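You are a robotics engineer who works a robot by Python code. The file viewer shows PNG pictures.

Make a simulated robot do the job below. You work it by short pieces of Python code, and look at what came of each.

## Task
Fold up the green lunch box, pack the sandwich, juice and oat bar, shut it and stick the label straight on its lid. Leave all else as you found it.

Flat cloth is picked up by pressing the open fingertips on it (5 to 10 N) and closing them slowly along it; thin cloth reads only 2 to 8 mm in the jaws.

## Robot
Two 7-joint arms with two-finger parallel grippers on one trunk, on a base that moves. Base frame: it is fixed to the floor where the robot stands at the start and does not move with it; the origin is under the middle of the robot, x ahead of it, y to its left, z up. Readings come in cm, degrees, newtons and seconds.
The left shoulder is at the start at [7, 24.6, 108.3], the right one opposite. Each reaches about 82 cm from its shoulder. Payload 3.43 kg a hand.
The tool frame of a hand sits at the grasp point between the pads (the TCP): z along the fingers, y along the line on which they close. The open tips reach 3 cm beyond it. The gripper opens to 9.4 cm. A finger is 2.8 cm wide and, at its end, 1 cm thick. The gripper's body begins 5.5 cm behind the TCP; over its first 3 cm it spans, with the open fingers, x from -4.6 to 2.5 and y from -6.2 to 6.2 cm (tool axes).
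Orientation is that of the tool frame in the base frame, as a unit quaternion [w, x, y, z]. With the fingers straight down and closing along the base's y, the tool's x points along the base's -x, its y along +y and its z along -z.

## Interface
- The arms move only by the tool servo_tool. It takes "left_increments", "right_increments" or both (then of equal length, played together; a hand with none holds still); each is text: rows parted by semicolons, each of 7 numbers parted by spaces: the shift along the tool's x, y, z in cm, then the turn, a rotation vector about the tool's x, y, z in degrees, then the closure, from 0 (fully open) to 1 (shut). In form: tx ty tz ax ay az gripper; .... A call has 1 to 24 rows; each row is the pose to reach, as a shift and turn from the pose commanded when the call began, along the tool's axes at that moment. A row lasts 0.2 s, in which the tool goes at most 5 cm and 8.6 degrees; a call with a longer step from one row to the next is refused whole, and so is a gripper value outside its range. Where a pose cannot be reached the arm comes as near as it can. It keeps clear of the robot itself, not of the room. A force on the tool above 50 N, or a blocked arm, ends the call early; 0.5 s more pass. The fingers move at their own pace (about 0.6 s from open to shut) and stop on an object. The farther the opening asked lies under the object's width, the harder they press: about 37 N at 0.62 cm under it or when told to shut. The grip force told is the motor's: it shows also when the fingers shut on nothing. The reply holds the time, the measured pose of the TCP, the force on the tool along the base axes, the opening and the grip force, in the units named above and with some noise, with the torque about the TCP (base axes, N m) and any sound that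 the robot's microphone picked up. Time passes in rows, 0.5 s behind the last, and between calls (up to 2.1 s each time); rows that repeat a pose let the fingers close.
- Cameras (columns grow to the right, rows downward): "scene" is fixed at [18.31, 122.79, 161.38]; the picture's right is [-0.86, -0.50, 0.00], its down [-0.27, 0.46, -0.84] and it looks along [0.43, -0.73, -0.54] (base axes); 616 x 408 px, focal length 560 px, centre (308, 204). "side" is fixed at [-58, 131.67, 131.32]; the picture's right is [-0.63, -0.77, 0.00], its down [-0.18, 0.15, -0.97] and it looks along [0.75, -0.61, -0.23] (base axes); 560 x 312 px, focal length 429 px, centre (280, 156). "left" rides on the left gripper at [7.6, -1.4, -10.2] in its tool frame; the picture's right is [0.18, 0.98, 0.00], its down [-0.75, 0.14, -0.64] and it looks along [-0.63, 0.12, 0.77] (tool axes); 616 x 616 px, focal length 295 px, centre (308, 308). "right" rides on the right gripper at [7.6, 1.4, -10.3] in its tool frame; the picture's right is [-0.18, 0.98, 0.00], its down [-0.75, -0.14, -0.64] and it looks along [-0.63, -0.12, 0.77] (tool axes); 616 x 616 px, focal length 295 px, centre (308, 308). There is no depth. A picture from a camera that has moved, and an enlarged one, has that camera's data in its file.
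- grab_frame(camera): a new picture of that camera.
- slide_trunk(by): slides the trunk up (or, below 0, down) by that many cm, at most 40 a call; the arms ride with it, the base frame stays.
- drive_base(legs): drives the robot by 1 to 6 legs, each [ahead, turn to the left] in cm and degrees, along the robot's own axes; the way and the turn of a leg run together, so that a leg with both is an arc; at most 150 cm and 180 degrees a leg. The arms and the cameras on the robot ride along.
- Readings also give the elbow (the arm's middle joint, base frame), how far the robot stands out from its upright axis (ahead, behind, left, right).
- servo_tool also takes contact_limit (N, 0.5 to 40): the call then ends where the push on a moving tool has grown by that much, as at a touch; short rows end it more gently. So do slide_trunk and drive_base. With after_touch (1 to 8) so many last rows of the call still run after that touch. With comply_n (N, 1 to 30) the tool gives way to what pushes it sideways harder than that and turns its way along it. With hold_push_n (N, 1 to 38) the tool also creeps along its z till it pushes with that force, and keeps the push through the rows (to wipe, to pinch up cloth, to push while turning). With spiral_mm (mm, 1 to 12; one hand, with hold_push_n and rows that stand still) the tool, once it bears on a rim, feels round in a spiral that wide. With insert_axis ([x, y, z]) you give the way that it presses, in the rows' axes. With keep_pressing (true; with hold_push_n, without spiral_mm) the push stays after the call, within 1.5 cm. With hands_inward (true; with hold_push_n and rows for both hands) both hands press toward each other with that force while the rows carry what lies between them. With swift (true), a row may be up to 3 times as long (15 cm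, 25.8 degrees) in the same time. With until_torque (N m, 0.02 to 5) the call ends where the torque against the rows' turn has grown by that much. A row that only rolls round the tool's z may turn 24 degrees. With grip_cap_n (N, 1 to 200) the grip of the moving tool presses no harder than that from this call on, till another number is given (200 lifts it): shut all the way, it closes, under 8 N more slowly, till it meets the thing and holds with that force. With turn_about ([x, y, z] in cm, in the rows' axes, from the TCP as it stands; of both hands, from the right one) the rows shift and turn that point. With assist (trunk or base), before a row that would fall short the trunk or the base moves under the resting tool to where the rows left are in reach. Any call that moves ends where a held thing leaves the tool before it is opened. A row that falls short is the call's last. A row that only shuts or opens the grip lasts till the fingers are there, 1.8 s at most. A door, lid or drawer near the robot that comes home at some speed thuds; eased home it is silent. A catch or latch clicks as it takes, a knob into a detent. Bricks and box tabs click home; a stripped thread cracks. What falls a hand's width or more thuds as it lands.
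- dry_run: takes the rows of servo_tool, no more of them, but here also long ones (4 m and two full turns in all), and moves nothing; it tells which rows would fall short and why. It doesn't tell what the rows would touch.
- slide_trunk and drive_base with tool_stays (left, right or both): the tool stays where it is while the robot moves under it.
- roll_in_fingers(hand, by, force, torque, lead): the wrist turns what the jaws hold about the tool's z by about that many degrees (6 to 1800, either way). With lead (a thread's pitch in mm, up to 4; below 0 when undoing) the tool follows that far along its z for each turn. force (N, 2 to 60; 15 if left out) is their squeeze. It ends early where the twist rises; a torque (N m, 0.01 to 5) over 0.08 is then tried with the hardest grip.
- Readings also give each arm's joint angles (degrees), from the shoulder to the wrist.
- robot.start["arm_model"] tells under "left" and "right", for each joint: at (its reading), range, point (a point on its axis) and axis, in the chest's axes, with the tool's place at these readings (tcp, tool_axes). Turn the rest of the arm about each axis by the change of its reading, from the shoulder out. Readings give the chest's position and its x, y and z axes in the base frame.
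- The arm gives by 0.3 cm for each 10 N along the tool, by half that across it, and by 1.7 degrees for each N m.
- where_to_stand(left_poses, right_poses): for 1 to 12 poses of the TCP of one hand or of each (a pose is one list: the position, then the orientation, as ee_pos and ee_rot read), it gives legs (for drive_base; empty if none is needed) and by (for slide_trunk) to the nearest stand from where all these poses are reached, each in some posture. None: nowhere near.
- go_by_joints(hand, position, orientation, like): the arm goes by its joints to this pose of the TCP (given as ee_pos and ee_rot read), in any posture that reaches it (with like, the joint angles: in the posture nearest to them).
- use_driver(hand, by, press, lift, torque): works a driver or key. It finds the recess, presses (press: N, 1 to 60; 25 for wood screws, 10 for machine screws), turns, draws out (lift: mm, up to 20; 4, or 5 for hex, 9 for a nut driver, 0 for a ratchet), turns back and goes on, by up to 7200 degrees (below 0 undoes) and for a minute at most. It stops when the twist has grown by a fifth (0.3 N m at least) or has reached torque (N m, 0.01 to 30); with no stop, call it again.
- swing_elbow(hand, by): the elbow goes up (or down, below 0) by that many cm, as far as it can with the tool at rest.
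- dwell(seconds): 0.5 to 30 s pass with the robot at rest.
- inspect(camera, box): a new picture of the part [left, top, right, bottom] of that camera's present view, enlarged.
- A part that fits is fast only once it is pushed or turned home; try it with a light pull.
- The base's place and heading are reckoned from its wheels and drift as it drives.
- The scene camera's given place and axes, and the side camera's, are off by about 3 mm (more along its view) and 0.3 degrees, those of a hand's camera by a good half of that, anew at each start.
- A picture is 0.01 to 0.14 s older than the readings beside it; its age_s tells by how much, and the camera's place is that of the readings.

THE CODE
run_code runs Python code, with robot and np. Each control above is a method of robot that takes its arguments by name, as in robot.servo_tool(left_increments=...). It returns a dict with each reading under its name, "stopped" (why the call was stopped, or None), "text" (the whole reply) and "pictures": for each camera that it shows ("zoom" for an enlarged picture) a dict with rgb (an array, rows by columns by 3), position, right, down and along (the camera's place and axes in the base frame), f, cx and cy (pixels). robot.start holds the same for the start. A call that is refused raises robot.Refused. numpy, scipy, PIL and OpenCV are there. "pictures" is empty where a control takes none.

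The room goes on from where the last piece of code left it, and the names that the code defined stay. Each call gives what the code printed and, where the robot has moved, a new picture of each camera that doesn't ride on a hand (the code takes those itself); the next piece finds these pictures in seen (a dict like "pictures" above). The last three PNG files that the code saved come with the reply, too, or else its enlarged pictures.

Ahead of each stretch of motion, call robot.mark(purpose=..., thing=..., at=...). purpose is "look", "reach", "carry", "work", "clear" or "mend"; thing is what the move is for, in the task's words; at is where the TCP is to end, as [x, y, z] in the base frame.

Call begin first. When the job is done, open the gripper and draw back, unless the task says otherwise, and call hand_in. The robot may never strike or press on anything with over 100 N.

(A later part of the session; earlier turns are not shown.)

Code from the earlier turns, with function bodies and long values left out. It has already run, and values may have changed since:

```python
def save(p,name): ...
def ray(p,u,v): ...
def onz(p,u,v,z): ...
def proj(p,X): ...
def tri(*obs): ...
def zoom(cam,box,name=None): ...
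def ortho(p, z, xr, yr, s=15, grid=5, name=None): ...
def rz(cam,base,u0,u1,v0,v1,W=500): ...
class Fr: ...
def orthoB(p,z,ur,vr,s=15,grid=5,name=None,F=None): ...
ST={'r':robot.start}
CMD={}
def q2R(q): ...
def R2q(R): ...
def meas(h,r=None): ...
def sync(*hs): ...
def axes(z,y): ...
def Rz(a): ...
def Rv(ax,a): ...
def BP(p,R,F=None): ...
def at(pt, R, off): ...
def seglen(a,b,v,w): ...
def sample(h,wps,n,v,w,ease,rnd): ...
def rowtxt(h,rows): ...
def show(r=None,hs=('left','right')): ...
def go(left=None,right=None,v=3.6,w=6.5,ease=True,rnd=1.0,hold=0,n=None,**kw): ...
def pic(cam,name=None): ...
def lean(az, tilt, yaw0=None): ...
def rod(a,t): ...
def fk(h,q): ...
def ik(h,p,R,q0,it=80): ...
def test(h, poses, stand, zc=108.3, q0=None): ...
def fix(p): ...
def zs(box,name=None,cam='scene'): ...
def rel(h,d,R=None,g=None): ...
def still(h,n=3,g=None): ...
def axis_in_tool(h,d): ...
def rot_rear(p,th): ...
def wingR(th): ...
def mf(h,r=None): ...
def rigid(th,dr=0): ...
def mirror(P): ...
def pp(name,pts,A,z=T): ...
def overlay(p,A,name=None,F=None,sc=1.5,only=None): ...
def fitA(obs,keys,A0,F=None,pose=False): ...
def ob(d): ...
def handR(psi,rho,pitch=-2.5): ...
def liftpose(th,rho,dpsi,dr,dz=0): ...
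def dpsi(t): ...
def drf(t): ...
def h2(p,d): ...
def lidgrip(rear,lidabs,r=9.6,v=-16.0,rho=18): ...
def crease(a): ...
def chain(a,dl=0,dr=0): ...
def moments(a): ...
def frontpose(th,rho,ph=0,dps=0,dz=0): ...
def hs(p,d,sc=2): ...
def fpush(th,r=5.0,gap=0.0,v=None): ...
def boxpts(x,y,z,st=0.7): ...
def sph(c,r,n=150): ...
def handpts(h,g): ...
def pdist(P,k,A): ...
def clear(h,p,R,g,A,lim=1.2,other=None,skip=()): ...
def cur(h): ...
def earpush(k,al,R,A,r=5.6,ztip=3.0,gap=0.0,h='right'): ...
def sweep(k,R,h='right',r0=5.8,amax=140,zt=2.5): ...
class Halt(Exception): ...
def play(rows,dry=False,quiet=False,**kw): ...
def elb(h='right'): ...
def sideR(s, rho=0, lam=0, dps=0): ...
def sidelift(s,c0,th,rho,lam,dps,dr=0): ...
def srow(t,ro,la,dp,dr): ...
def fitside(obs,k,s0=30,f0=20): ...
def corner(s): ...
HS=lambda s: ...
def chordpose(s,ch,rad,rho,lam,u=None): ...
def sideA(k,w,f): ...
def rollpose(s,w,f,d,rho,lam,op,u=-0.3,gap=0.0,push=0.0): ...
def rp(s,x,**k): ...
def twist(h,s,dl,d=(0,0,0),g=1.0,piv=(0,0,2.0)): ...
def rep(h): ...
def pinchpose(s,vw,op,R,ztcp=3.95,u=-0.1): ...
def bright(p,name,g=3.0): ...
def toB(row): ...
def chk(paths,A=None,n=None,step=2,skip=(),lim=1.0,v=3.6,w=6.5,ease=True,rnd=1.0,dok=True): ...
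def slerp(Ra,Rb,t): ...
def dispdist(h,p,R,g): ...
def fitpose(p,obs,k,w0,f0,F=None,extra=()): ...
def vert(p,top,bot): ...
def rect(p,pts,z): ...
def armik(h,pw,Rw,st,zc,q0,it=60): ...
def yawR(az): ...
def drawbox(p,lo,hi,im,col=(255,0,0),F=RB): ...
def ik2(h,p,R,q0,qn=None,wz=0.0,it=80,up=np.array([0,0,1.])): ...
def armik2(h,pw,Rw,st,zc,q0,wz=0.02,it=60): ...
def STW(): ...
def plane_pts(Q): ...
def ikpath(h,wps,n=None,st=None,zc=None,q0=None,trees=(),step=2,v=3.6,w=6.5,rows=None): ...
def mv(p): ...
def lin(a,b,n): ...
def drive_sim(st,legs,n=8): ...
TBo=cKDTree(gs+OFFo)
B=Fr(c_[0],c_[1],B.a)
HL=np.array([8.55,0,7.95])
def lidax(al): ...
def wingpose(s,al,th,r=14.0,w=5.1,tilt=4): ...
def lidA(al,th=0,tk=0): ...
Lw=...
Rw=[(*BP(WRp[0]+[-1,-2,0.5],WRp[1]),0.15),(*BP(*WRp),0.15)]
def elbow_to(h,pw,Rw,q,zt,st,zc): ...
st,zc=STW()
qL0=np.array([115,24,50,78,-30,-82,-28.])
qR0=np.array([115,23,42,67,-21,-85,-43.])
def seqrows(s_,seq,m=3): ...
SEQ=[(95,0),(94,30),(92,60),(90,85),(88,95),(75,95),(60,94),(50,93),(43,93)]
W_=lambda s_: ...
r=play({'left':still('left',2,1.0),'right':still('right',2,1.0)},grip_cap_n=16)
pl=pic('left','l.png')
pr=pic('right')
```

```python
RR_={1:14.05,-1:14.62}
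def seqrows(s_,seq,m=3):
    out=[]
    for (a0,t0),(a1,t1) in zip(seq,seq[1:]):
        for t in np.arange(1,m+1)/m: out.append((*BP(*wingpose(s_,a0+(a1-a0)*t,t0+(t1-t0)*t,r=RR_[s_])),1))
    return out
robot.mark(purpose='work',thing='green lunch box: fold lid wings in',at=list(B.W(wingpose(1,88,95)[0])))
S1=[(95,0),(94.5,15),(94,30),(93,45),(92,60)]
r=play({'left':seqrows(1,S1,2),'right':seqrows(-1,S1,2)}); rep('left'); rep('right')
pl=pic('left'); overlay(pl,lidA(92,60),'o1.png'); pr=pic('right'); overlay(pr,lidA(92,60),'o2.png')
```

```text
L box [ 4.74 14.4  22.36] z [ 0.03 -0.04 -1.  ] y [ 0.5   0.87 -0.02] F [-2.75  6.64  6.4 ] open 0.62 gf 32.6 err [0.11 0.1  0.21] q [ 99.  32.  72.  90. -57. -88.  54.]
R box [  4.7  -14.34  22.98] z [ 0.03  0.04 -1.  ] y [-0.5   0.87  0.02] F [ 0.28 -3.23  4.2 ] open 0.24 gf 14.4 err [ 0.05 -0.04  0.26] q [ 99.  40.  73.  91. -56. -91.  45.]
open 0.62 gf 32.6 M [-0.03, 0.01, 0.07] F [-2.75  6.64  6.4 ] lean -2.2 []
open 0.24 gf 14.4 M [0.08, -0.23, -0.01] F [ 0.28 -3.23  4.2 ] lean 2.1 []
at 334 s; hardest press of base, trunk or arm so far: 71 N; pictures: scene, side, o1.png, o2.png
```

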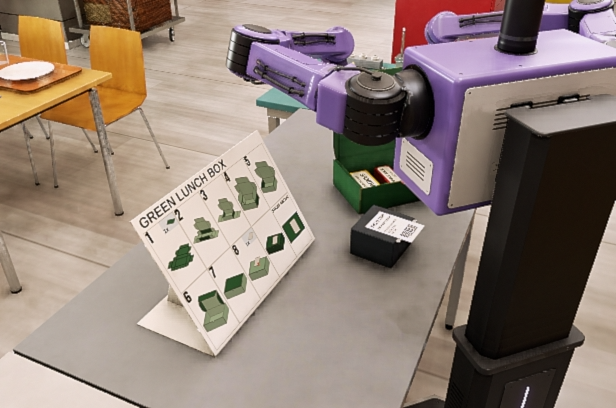

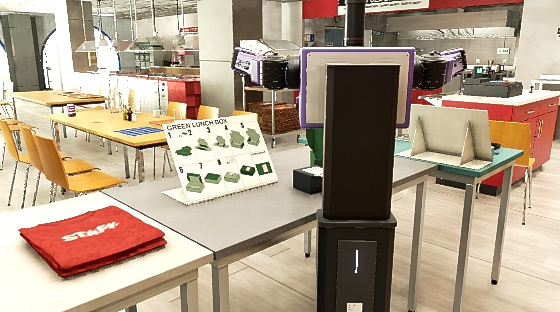

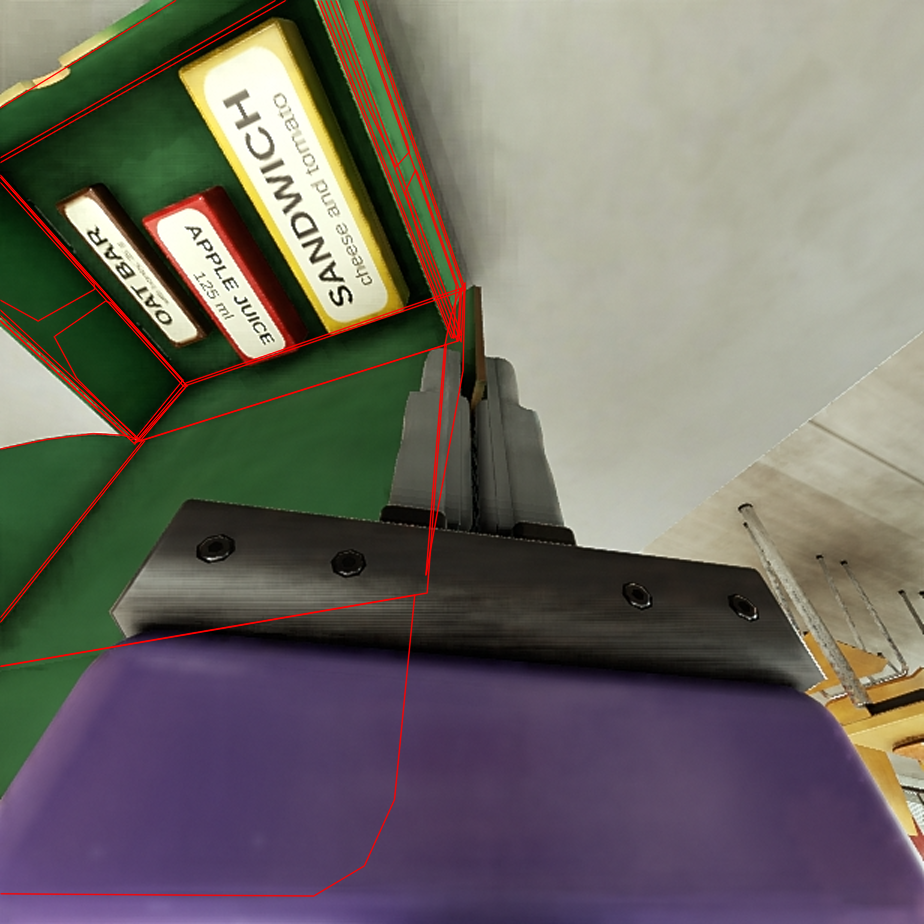

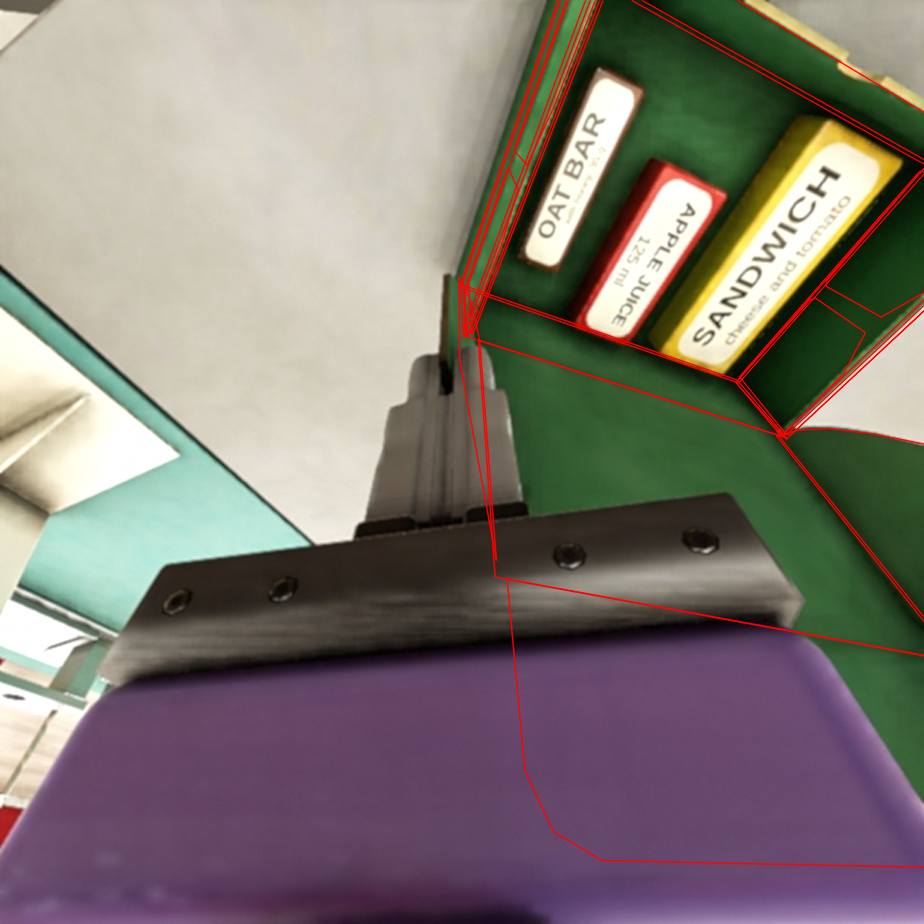

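```python
RR_={1:14.2,-1:14.75}
S1=[(92,60),(91,73),(90,86),(87,95),(76,95)]
r=play({'left':seqrows(1,S1,2),'right':seqrows(-1,S1,2)}); rep('left'); rep('right')
pl=pic('left','l.png'); overlay(pl,lidA(76,95),'o1.png'); pr=pic('right'); overlay(pr,lidA(76,95),'o2.png')
```

```text
L box [ 0.29 11.3  20.58] z [ 0.31  0.01 -0.95] y [-0.09  1.   -0.02] F [1.84 3.14 1.3 ] open 0.62 gf 31.4 err [ 0.11 -0.01  0.08] q [107.  30.  61. 109. -81. -74. 110.]
R box [  0.25 -11.21  21.27] z [ 0.31 -0.01 -0.95] y [0.09 1.   0.02] F [-1.39 -3.55  4.6 ] open 0.25 gf 13.0 err [0.19 0.09 0.24] q [105.  42.  63. 113. -83. -76. 100.]
open 0.62 gf 31.4 M [-0.06, -0.14, 0.03] F [1.84 3.14 1.3 ] lean 0.6 []
open 0.25 gf 13.0 M [-0.2, -0.24, -0.08] F [-1.39 -3.55  4.6 ] lean -0.6 []
at 337 s; hardest press of base, trunk or arm so far: 71 N; pictures: scene, side, l.png, o1.png, o2.png
```

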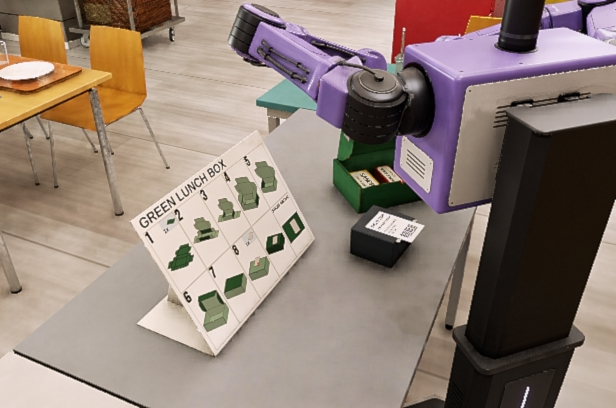

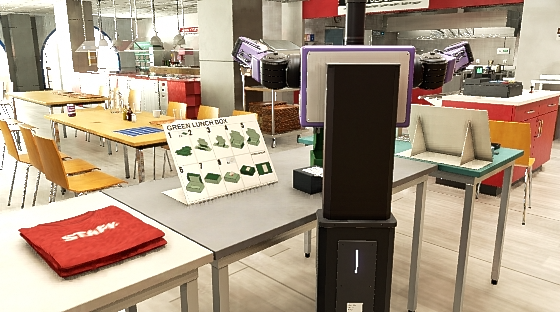

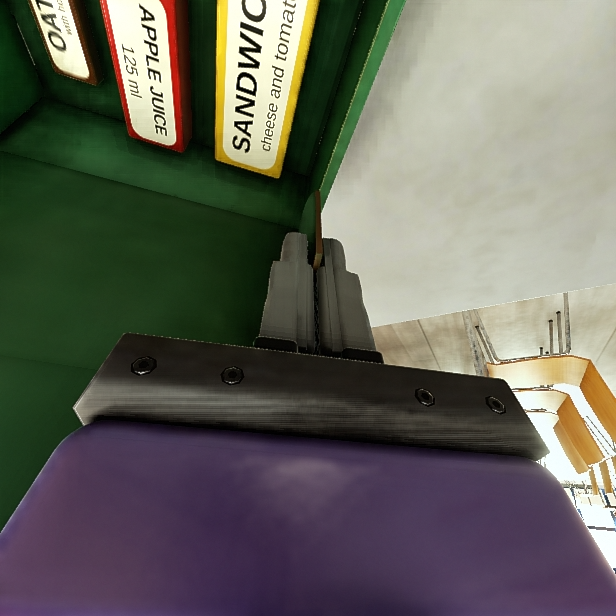

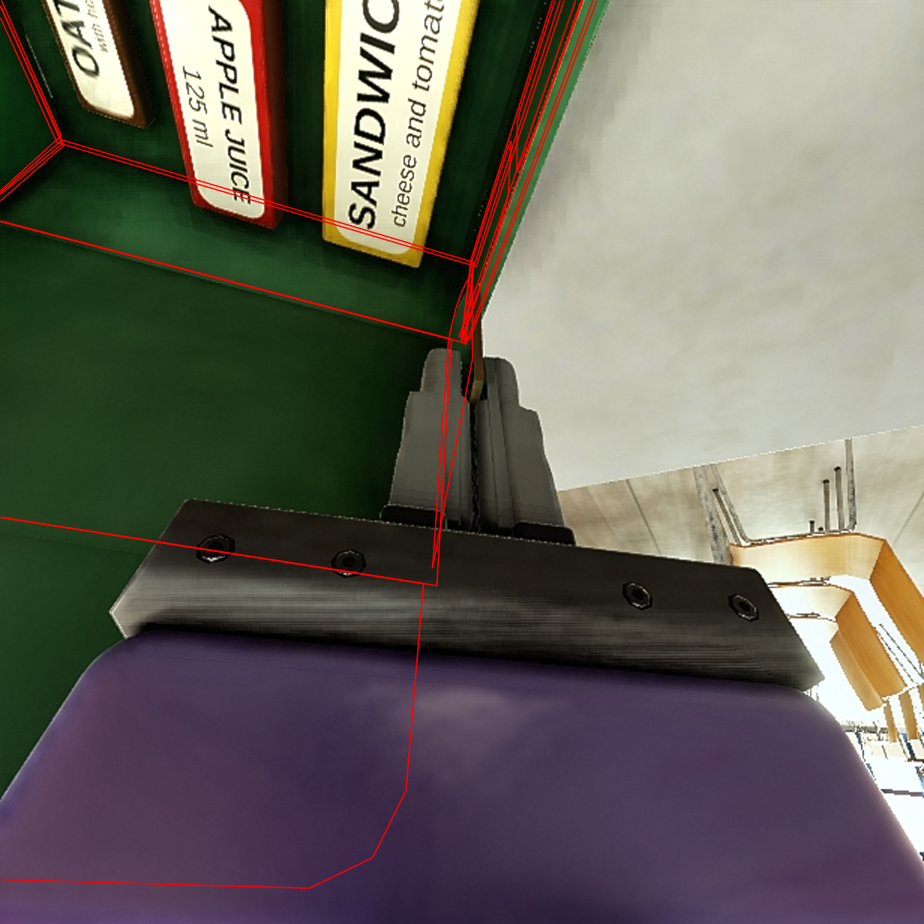

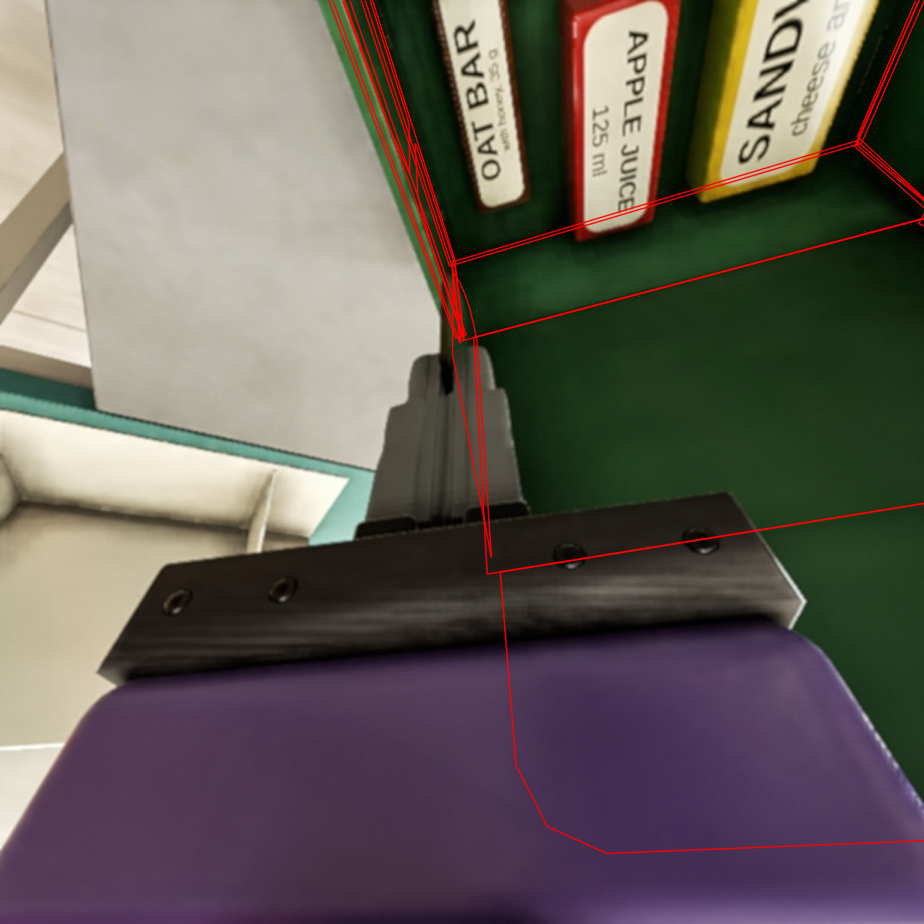

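```python
RR_={1:14.2,-1:14.8}
S1=[(76,95),(65,95),(54,94),(43,93.5)]
robot.mark(purpose='work',thing='green lunch box: swing lid down, wings into the walls',at=list(B.W(wingpose(1,43,93.5)[0])))
r=play({'left':seqrows(1,S1,3),'right':seqrows(-1,S1,3)},contact_limit=16); rep('left'); rep('right')
pl=pic('left','l.png'); overlay(pl,lidA(43,93.5),'o1.png'); pr=pic('right','r.png'); overlay(pr,lidA(43,93.5),'o2.png'); zz=zs([310,110,420,220],'z1.png')
```

```text
L box [-5.14 11.44 13.84] z [ 0.78  0.   -0.62] y [-0.04  1.   -0.05] F [-0.64  1.92  2.9 ] open 0.62 gf 31.0 err [ 0.17  0.   -0.07] q [  97.   22.   46.  125. -130.  -96.  163.]
R box [ -5.71 -11.34  14.28] z [ 0.78 -0.01 -0.63] y [0.05 1.   0.04] F [-0.42 -0.59  1.7 ] open 0.25 gf 13.6 err [ 0.03  0.1  -0.04] q [  90.   45.   50.  131. -147.  -89.  144.]
open 0.62 gf 31.0 M [-0.1, -0.1, 0.02] F [-0.64  1.92  2.9 ] lean 0.3 []
open 0.25 gf 13.6 M [-0.18, -0.14, 0.03] F [-0.42 -0.59  1.7 ] lean -0.6 []
at 341 s; hardest press of base, trunk or arm so far: 71 N; pictures: scene, side, r.png, o2.png, z1.png
```

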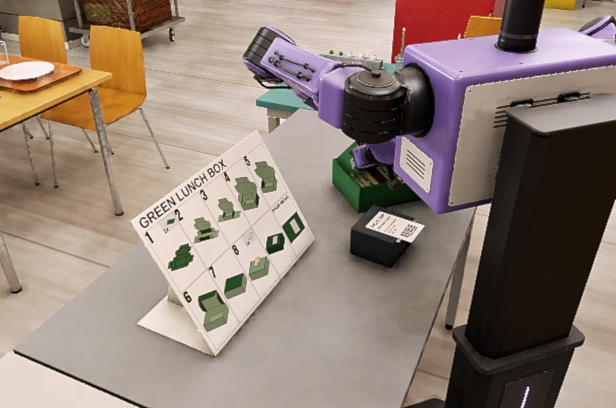

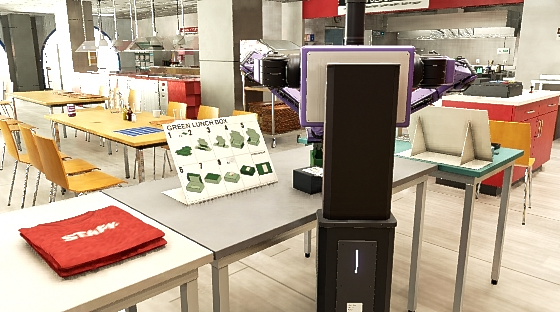

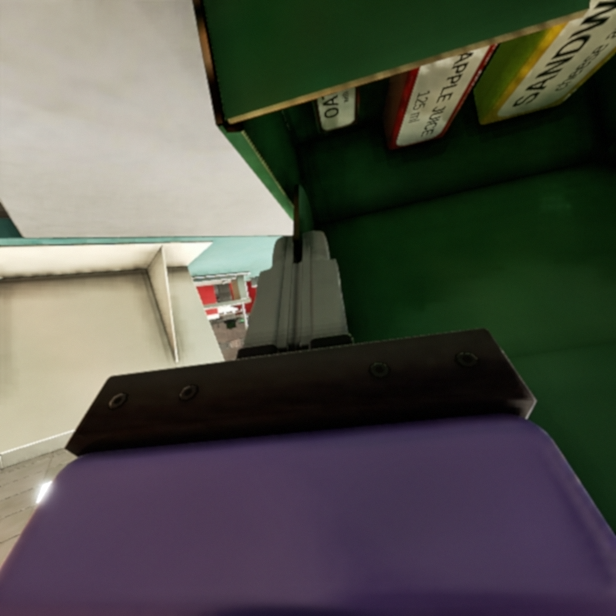

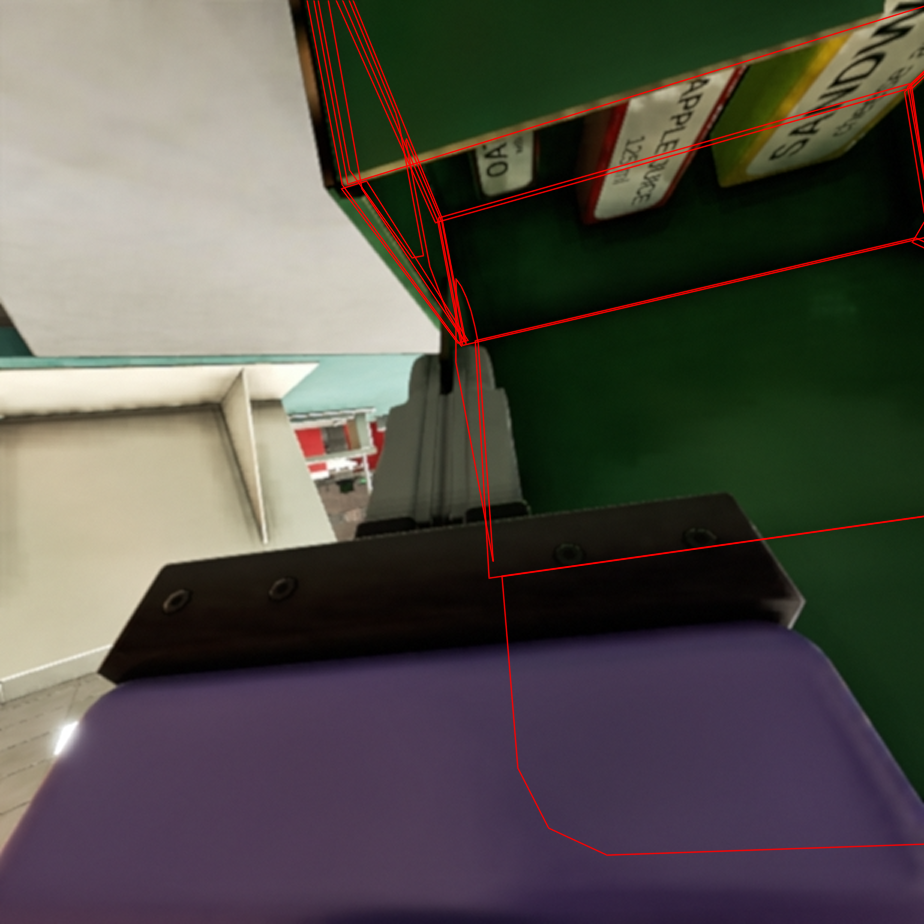

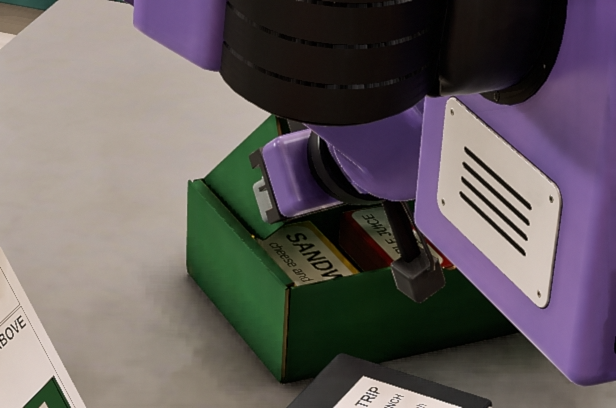

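```python
pL,RL,_=cur('left'); zt=RL.apply([0,0,1])
RH=handR(-90,22,0); PH=at([0.3,12.95,8.1],RH,[-0.7,0,3]); print(PH)
Lw=[(*BP(pL-zt*4.2,RL),0.72),(*BP(pL-zt*4.2+[1.0,8.0,0.5],slerp(RL,RH,0.12)),0.55),(*BP([-3,20,16.5],slerp(RL,RH,0.6)),0.2),(*BP(PH+[0,1.5,3.0],RH),0.0),(*BP(PH+[0,0,0.7],RH),0.0)]
n=chk({'left':Lw},step=1,lim=2,dok=False,A=lidA(43,90))
print([round(float(dispdist('left',*toB(x))),1) for x in sample('left',Lw,n,3.6,6.5,True,1.0)])
ikpath('left',Lw,trees=[TBo],step=3); r=go(left=Lw,dry=True)
```

```text
[ 0.3  14.72 10.62]
0 l [-7.  11.5 15.3] g0.85 fing-wL 0.2, body-tuck 0.8, hands 10.2 
1 l [-7.8 12.8 16.2] g0.71 fing-wL 0.3, body-tuck 1.5, hands 11.7 
2 l [-8.1 15.1 16.8] g0.64 fing-wL 0.9, hands 14.2 
3 l [-7.7 17.8 16.9] g0.57 hands 17.3 
4 l [-7.1 19.3 17. ] g0.52 hands 19.0 
5 l [-6.4 19.6 16.9] g0.46 hands 19.5 
6 l [-5.7 19.7 16.8] g0.41 hands 20.0 
7 l [-5.  19.7 16.7] g0.35 hands 20.5 
8 l [-4.2 19.8 16.6] g0.29 hands 20.9 
9 l [-3.5 19.9 16.5] g0.24 hands 20.9 
10 l [-2.8 19.7 16.3] g0.19 hands 20.8 
11 l [-2.1 19.  15.8] g0.15 hands 20.6 
12 l [-1.6 18.3 15.2] g0.11 hands 20.3 
13 l [-1.  17.7 14.8] g0.08 hands 20.2 
14 l [-0.5 17.1 14.3] g0.05 fing-wL 1.9, hands 20.2 
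15 l [-0.1 16.5 13.7] g0.02 fing-wL 1.8, hands 20.2 
16 l [ 0.2 15.8 12.9] g0.00 fing-lid 1.5, fing-wL 1.4, hands 20.1 
17 l [ 0.3 14.7 11.3] g0.00 fing-lid 0.8, fing-efL 1.2, fing-erL 1.1, fing-wL 0.4, fing-sL 0.7, fing-tL 0.7, fing-iL 0.9, body-lid 1.5, body-wL 1.5, hands 19.4 
[5.8, 6.7, 7.4, 7.9, 8.4, 9.0, 10.0, 11.3, 11.3, 11.4, 11.3, 11.1, 10.9, 10.9, 10.9, 10.9, 10.8, 10.5]
0 [70.1  8.2 95.3] e0.0/0.0 mg10(j7) q [  95.   25.   50.  128. -128. -101.  162.] el [ 81.  34. 126.] arm/hand ['19.2/16.1']
3 [73.6 13.5 96.9] e0.0/0.0 mg5(j4) q [ 102.   45.   42.  139. -144.  -84.  140.] el [ 83.  44. 128.] arm/hand ['18.2/10.7']
6 [76.3 13.8 96.8] e0.0/0.0 mg8(j4) q [ 115.   53.   33.  136. -150.  -53.  108.] el [ 82.  49. 131.] arm/hand ['17.7/7.6']
9 [78.2 12.6 96.5] e0.0/0.0 mg17(j4) q [ 126.   45.   23.  127. -139.  -23.   72.] el [ 81.  47. 136.] arm/hand ['14.6/6.9']
12 [78.7 10.2 95.2] e0.0/0.0 mg30(j4) q [ 130.   17.   12.  114. -132.   10.   52.] el [ 76.  35. 141.] arm/hand ['13.2/4.0']
15 [78.7  7.8 93.7] e0.0/0.0 mg20(j2) q [ 126.   -3.    4.  101. -139.   33.   47.] el [ 71.  26. 140.] arm/hand ['15.3/5.9']
17 [77.9  6.2 91.3] e0.0/0.0 mg15(j2) q [ 121.   -8.    3.   96. -139.   36.   46.] el [ 71.  24. 138.] arm/hand ['17.0/7.9']
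DRY 18 every row is in reach
at 341 s; hardest press of base, trunk or arm so far: 71 N; pictures: scene, side
```

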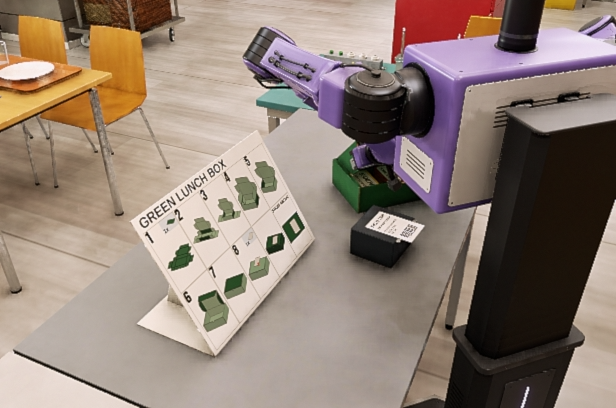

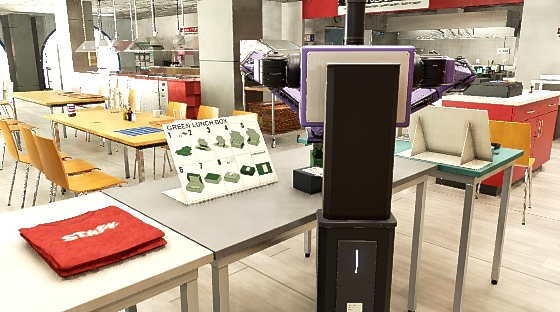

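```python
Lw=[(*BP(pL-zt*5.3,RL),0.72),(*BP(pL-zt*5.3+[1.2,7.0,0.3],slerp(RL,RH,0.12)),0.55),(*BP([-3.2,18.6,16.3],slerp(RL,RH,0.6)),0.2),(*BP(PH+[0,1.3,2.6],RH),0.0),(*BP(PH+[0,0.1,0.8],RH),0.0)]
n=chk({'left':Lw},step=1,lim=1.0,dok=False,A=lidA(43,90),rnd=0.6)
ikpath('left',Lw,trees=[TBo],step=3)
robot.mark(purpose='reach',thing='green lunch box: hold it by the left wall',at=list(B.W(PH)))
r=play({'left':still('left',1,0.72)},quiet=True)
r=go(left=Lw,rnd=0.6); rep('right')
pl=pic('left','l.png'); overlay(pl,lidA(43,88),'o1.png')
```

```text
0 l [-7.  11.4 15.3] g0.88 fing-wL 0.0, body-tuck 0.8, hands 10.1 
1 l [-8.7 11.8 16.7] g0.74 hands 10.6 
2 l [-9.  13.9 17.4] g0.66 hands 13.1 
3 l [-8.4 17.  17.5] g0.58 hands 16.6 
4 l [-7.8 18.4 17.4] g0.52 hands 18.2 
5 l [-7.  18.5 17.3] g0.47 hands 18.4 
6 l [-6.3 18.5 17.1] g0.41 hands 18.8 
7 l [-5.4 18.5 16.9] g0.36 hands 19.2 
8 l [-4.6 18.5 16.7] g0.30 hands 19.5 
9 l [-3.8 18.6 16.4] g0.24 hands 19.6 
10 l [-3.  18.4 16.1] g0.19 hands 19.6 
11 l [-2.4 18.  15.6] g0.15 hands 19.5 
12 l [-1.7 17.5 15. ] g0.12 hands 19.5 
13 l [-1.2 17.1 14.5] g0.08 hands 19.6 
14 l [-0.6 16.7 14. ] g0.05 hands 19.8 
15 l [-0.1 16.3 13.6] g0.03 hands 20.0 
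16 l [ 0.2 15.8 12.8] g0.00 hands 20.0 
17 l [ 0.3 14.8 11.4] g0.00 fing-lid 0.8, fing-wL 0.5, fing-sL 0.8, fing-tL 0.8, hands 19.5 
0 [70.1  8.2 95.3] e0.0/0.0 mg10(j7) q [  95.   25.   50.  128. -128. -101.  162.] el [ 81.  34. 126.] arm/hand ['19.2/16.2']
3 [72.3 13.1 97.4] e0.0/0.0 mg4(j4) q [ 100.   43.   45.  140. -141.  -89.  142.] el [ 83.  43. 128.] arm/hand ['18.3/12.2']
6 [75.1 13.2 97.1] e0.0/0.0 mg7(j4) q [ 112.   52.   36.  137. -148.  -57.  110.] el [ 82.  48. 131.] arm/hand ['18.3/8.7']
9 [77.1 11.7 96.4] e0.0/0.0 mg17(j4) q [ 123.   45.   27.  127. -138.  -27.   74.] el [ 81.  46. 135.] arm/hand ['15.6/8.0']
12 [78.   9.6 95. ] e0.0/0.0 mg30(j4) q [ 129.   17.   13.  114. -129.    7.   51.] el [ 77.  35. 141.] arm/hand ['13.9/4.7']
15 [78.5  7.7 93.5] e0.0/0.0 mg20(j2) q [ 126.   -3.    4.  102. -138.   32.   47.] el [ 72.  26. 140.] arm/hand ['15.4/6.0']
17 [77.9  6.2 91.4] e0.0/0.0 mg14(j2) q [ 121.   -9.    3.   96. -138.   36.   46.] el [ 70.  24. 138.] arm/hand ['16.9/7.8']
L box [ 0.37 14.93 11.42] z [-0.   -0.38 -0.93] y [ 1.  0. -0.] F [-0.36  0.61 -0.7 ] open 9.4 gf 0.0 err [0.07 0.1  0.  ] q [ 122.   -6.    4.   97. -142.   34.   48.]
open 0.25 gf 13.0 M [-0.15, -0.16, 0.03] F [ 0.13 -1.44  2.4 ] lean -0.5 []
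at 346 s; hardest press of base, trunk or arm so far: 71 N; pictures: scene, side, l.png, o1.png
```

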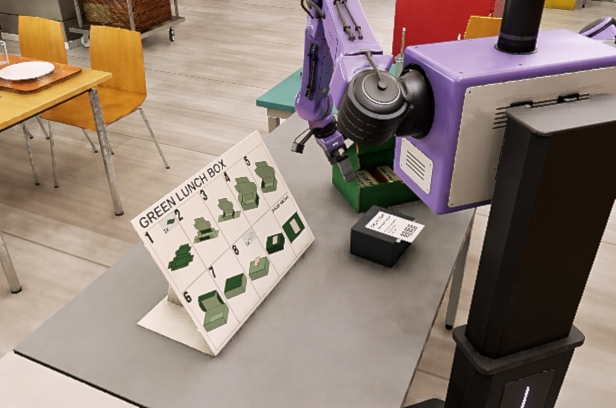

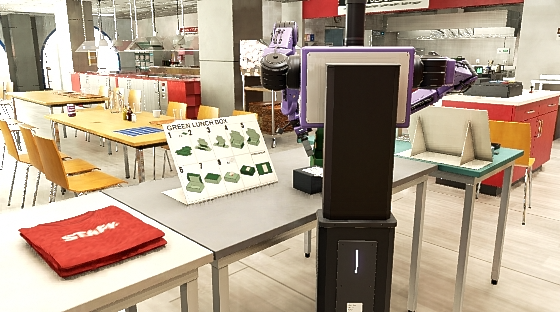

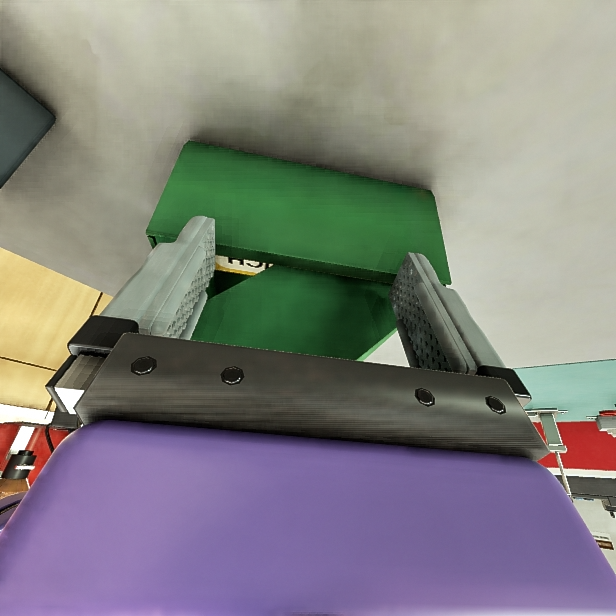

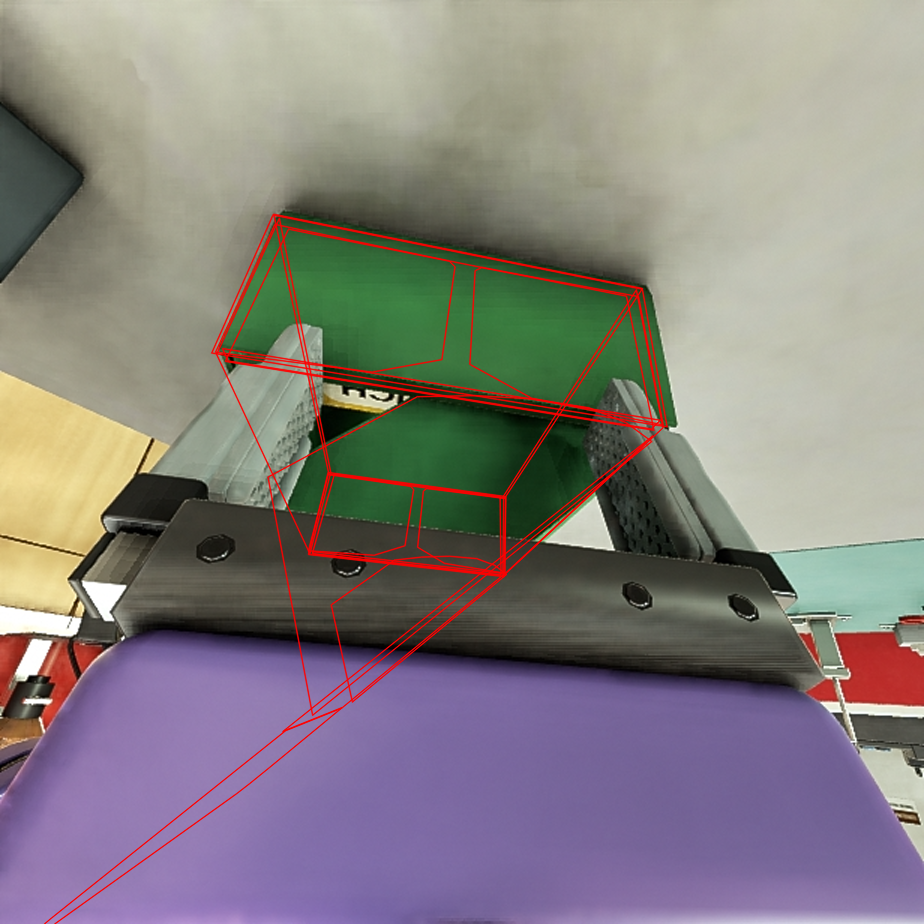

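```python
for n,uv,z in [('bottom front',(188,140),0),('bottom rear',(432,191),0),('top front',(146,233),8.0),('top rear',(452,284),8.0)]: print(n,B.B(onz(pl,*uv,80+z)))
err=(meas('left')[0]-CMD['left'][0])@B.R; print(err)
vw=np.mean([B.B(onz(pl,*uv,80))[1] for uv in [(188,140),(432,191)]]); print(vw)
PH=at([0.4,vw,8.1],RH,[-0.7,0,3])-err*[1,1,0]
robot.mark(purpose='work',thing='green lunch box: hold it down by the left wall',at=list(B.W(PH)))
r=go(left=[(*BP(PH+[0,0,-0.75],RH),0)],n=5,hold=2,ease=False,contact_limit=24); rep('left'); rep('right')
pl=pic('left','l.png')
```

```text
bottom front [-8.11 12.84  0.  ]
bottom rear [ 8.79 12.72  0.  ]
top front [-8.14 12.95  8.  ]
top rear [ 8.84 12.86  8.  ]
[0.07 0.1  0.  ]
12.779662747781877
L box [ 0.38 14.48 10.54] z [-0.   -0.38 -0.92] y [ 1.  0. -0.] F [-0.24  2.37 17.4 ] open 9.4 gf 0.1 err [0.05 0.03 0.67] q [ 120.   -6.    5.   96. -142.   34.   48.]
  >> left_mean force: [0.72, 2.44, 16.18]
  >> right_mean force: [0.15, -0.92, 1.55]
open 9.4 gf 0.1 M [-0.02, 0.39, -0.1] F [-0.96  2.35 16.18] lean -22.5 []
open 0.25 gf 13.8 M [-0.15, -0.11, 0.04] F [ 0.69 -0.62  1.55] lean -0.5 []
at 348 s; hardest press of base, trunk or arm so far: 71 N; pictures: scene, side, l.png
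```

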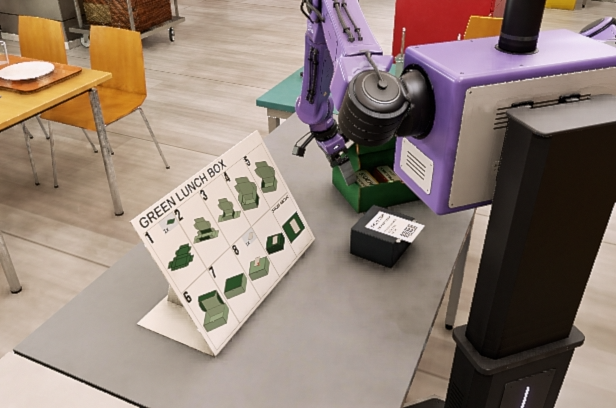

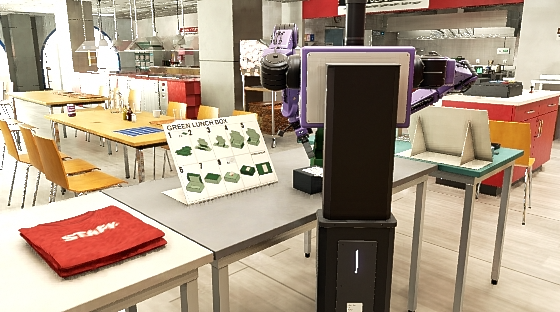

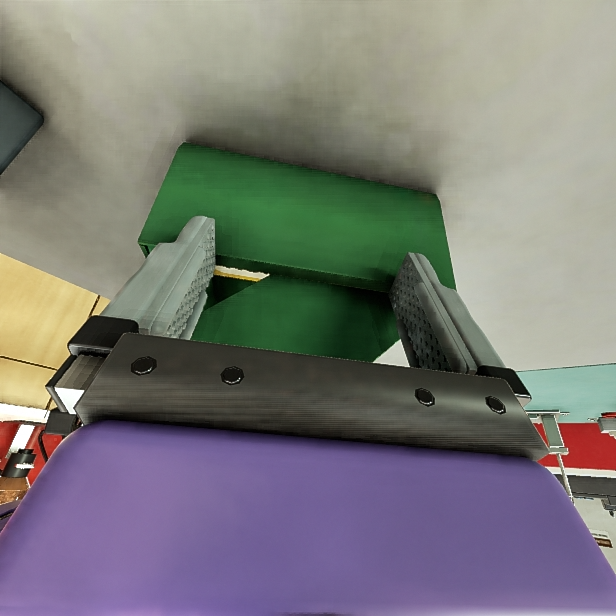

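```python
S1=[(43,93.5),(36,93)]
robot.mark(purpose='work',thing='green lunch box: lower the lid',at=list(B.W(wingpose(-1,36,93)[0])))
r=play({'right':seqrows(-1,S1,3)}); rep('right')
c_=B.W([0.3,-0.1,0]); B=Fr(c_[0],c_[1],B.a)
pR,RRt,_=cur('right'); zt=RRt.apply([0,0,1])
robot.mark(purpose='clear',thing='green lunch box: right wing',at=list(B.W(pR-zt*5.5)))
r=play({'right':still('right',1,0.72)},quiet=True)
r=go(right=[(*BP(pR-zt*5.5+[0,0,0.8],RRt),0.65)],n=3); rep('left')
pl=pic('left','l.png'); pr=pic('right','r.png'); zz=zs([310,100,420,220],'z1.png')
```

```text
R box [ -6.38 -11.36  12.63] z [ 0.85 -0.01 -0.53] y [0.04 1.   0.04] F [ 0.63 -1.42  3.4 ] open 0.25 gf 13.2 err [0.04 0.13 0.1 ] q [  83.   44.   49.  129. -157.  -95.  150.]
open 0.25 gf 13.2 M [-0.09, -0.17, -0.03] F [ 0.63 -1.42  3.4 ] lean -0.5 []
R box [-11.3  -11.21  16.26] z [ 0.85 -0.01 -0.53] y [0.03 1.   0.04] F [ 0.13 -0.16  0.2 ] open 3.4 gf 0.1 err [0.08 0.16 0.02] q [  84.   49.   50.  141. -154. -105.  151.]
open 9.4 gf 0.1 M [-0.05, 0.37, -0.03] F [-0.03  2.92 16.4 ] lean -22.5 []
at 352 s; hardest press of base, trunk or arm so far: 71 N; pictures: scene, side, l.png, r.png, z1.png
```

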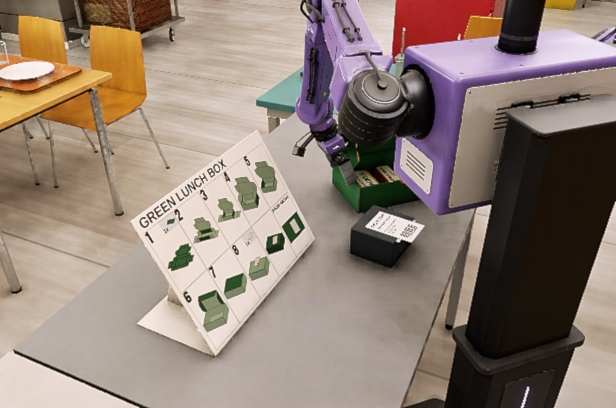

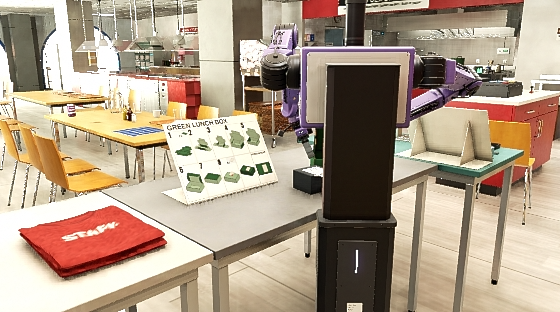

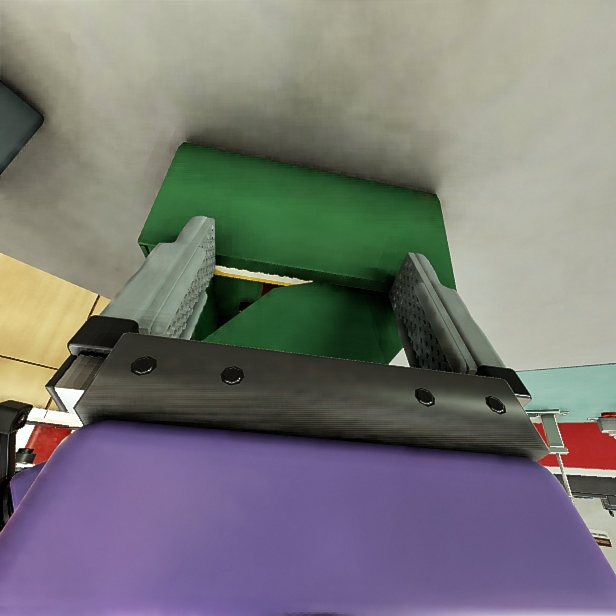

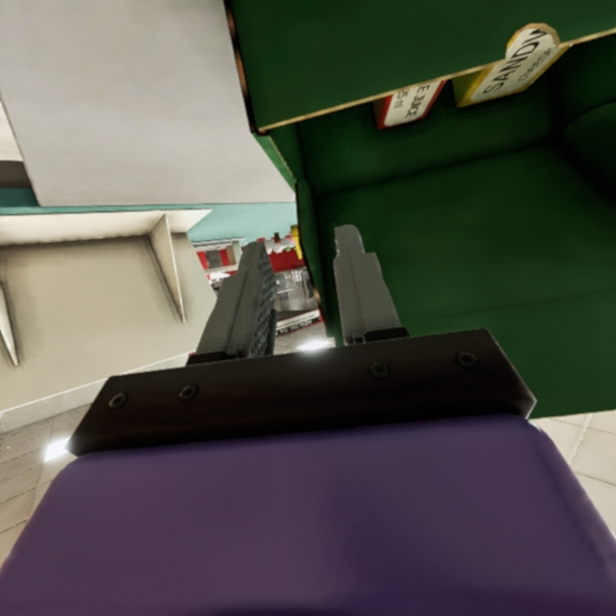

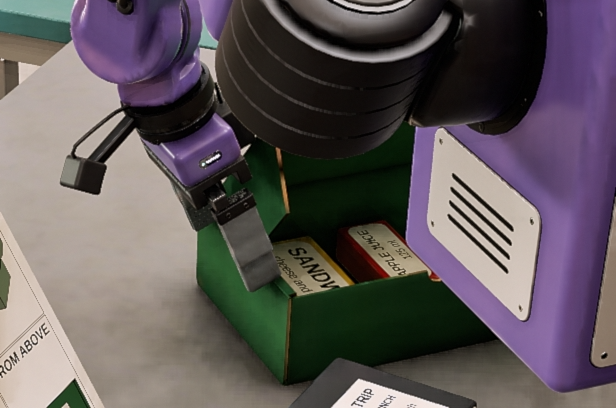

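```python
def rl(p,uv,vv=None):
    o,d=ray(p,*uv); o=B.B(o); d=d@B.R; return o,d
def lid_from_ray(p,uv,rad):
    o,d=rl(p,uv); o2=(o-HL)[[0,2]]; d2=d[[0,2]]; a=d2@d2; b=2*o2@d2; c=o2@o2-rad**2; D=np.sqrt(b*b-4*a*c)
    out=[]
    for t in ((-b-D)/(2*a),(-b+D)/(2*a)): X=o+t*d; out.append((round(float(np.degrees(np.arctan2(X[2]-HL[2],-(X[0]-HL[0])))),1),X.round(1)))
    return out
HL=np.array([8.45,0,7.95])
print(lid_from_ray(pr,(540,416),23.5),lid_from_ray(pr,(614,409),23.5)); print(lid_from_ray(pr,(400,321),16.3),lid_from_ray(pr,(614,288),16.3))
overlay(pl,lidA(54,87),'o1.png'); overlay(pr,lidA(54,87),'o2.png'); overlay(zz,lidA(54,87),'o3.png',F=Fr(B.x-1.2,B.y-0.1,B.a))
```

```text
[(48.0, array([-7.3, -0.5, 25.4])), (68.9, array([ 0. ,  3.4, 29.9]))] [(48.5, array([-7.1,  3.2, 25.6])), (68.3, array([-0.3,  8.3, 29.8]))]
[(47.3, array([-2.6, -6.4, 19.9])), (107.6, array([13.4, -4.2, 23.5]))] [(48.0, array([-2.5,  7.2, 20.1])), (106.5, array([13.1, 19.1, 23.6]))]
at 352 s; hardest press of base, trunk or arm so far: 71 N; pictures: o1.png, o2.png, o3.png
```

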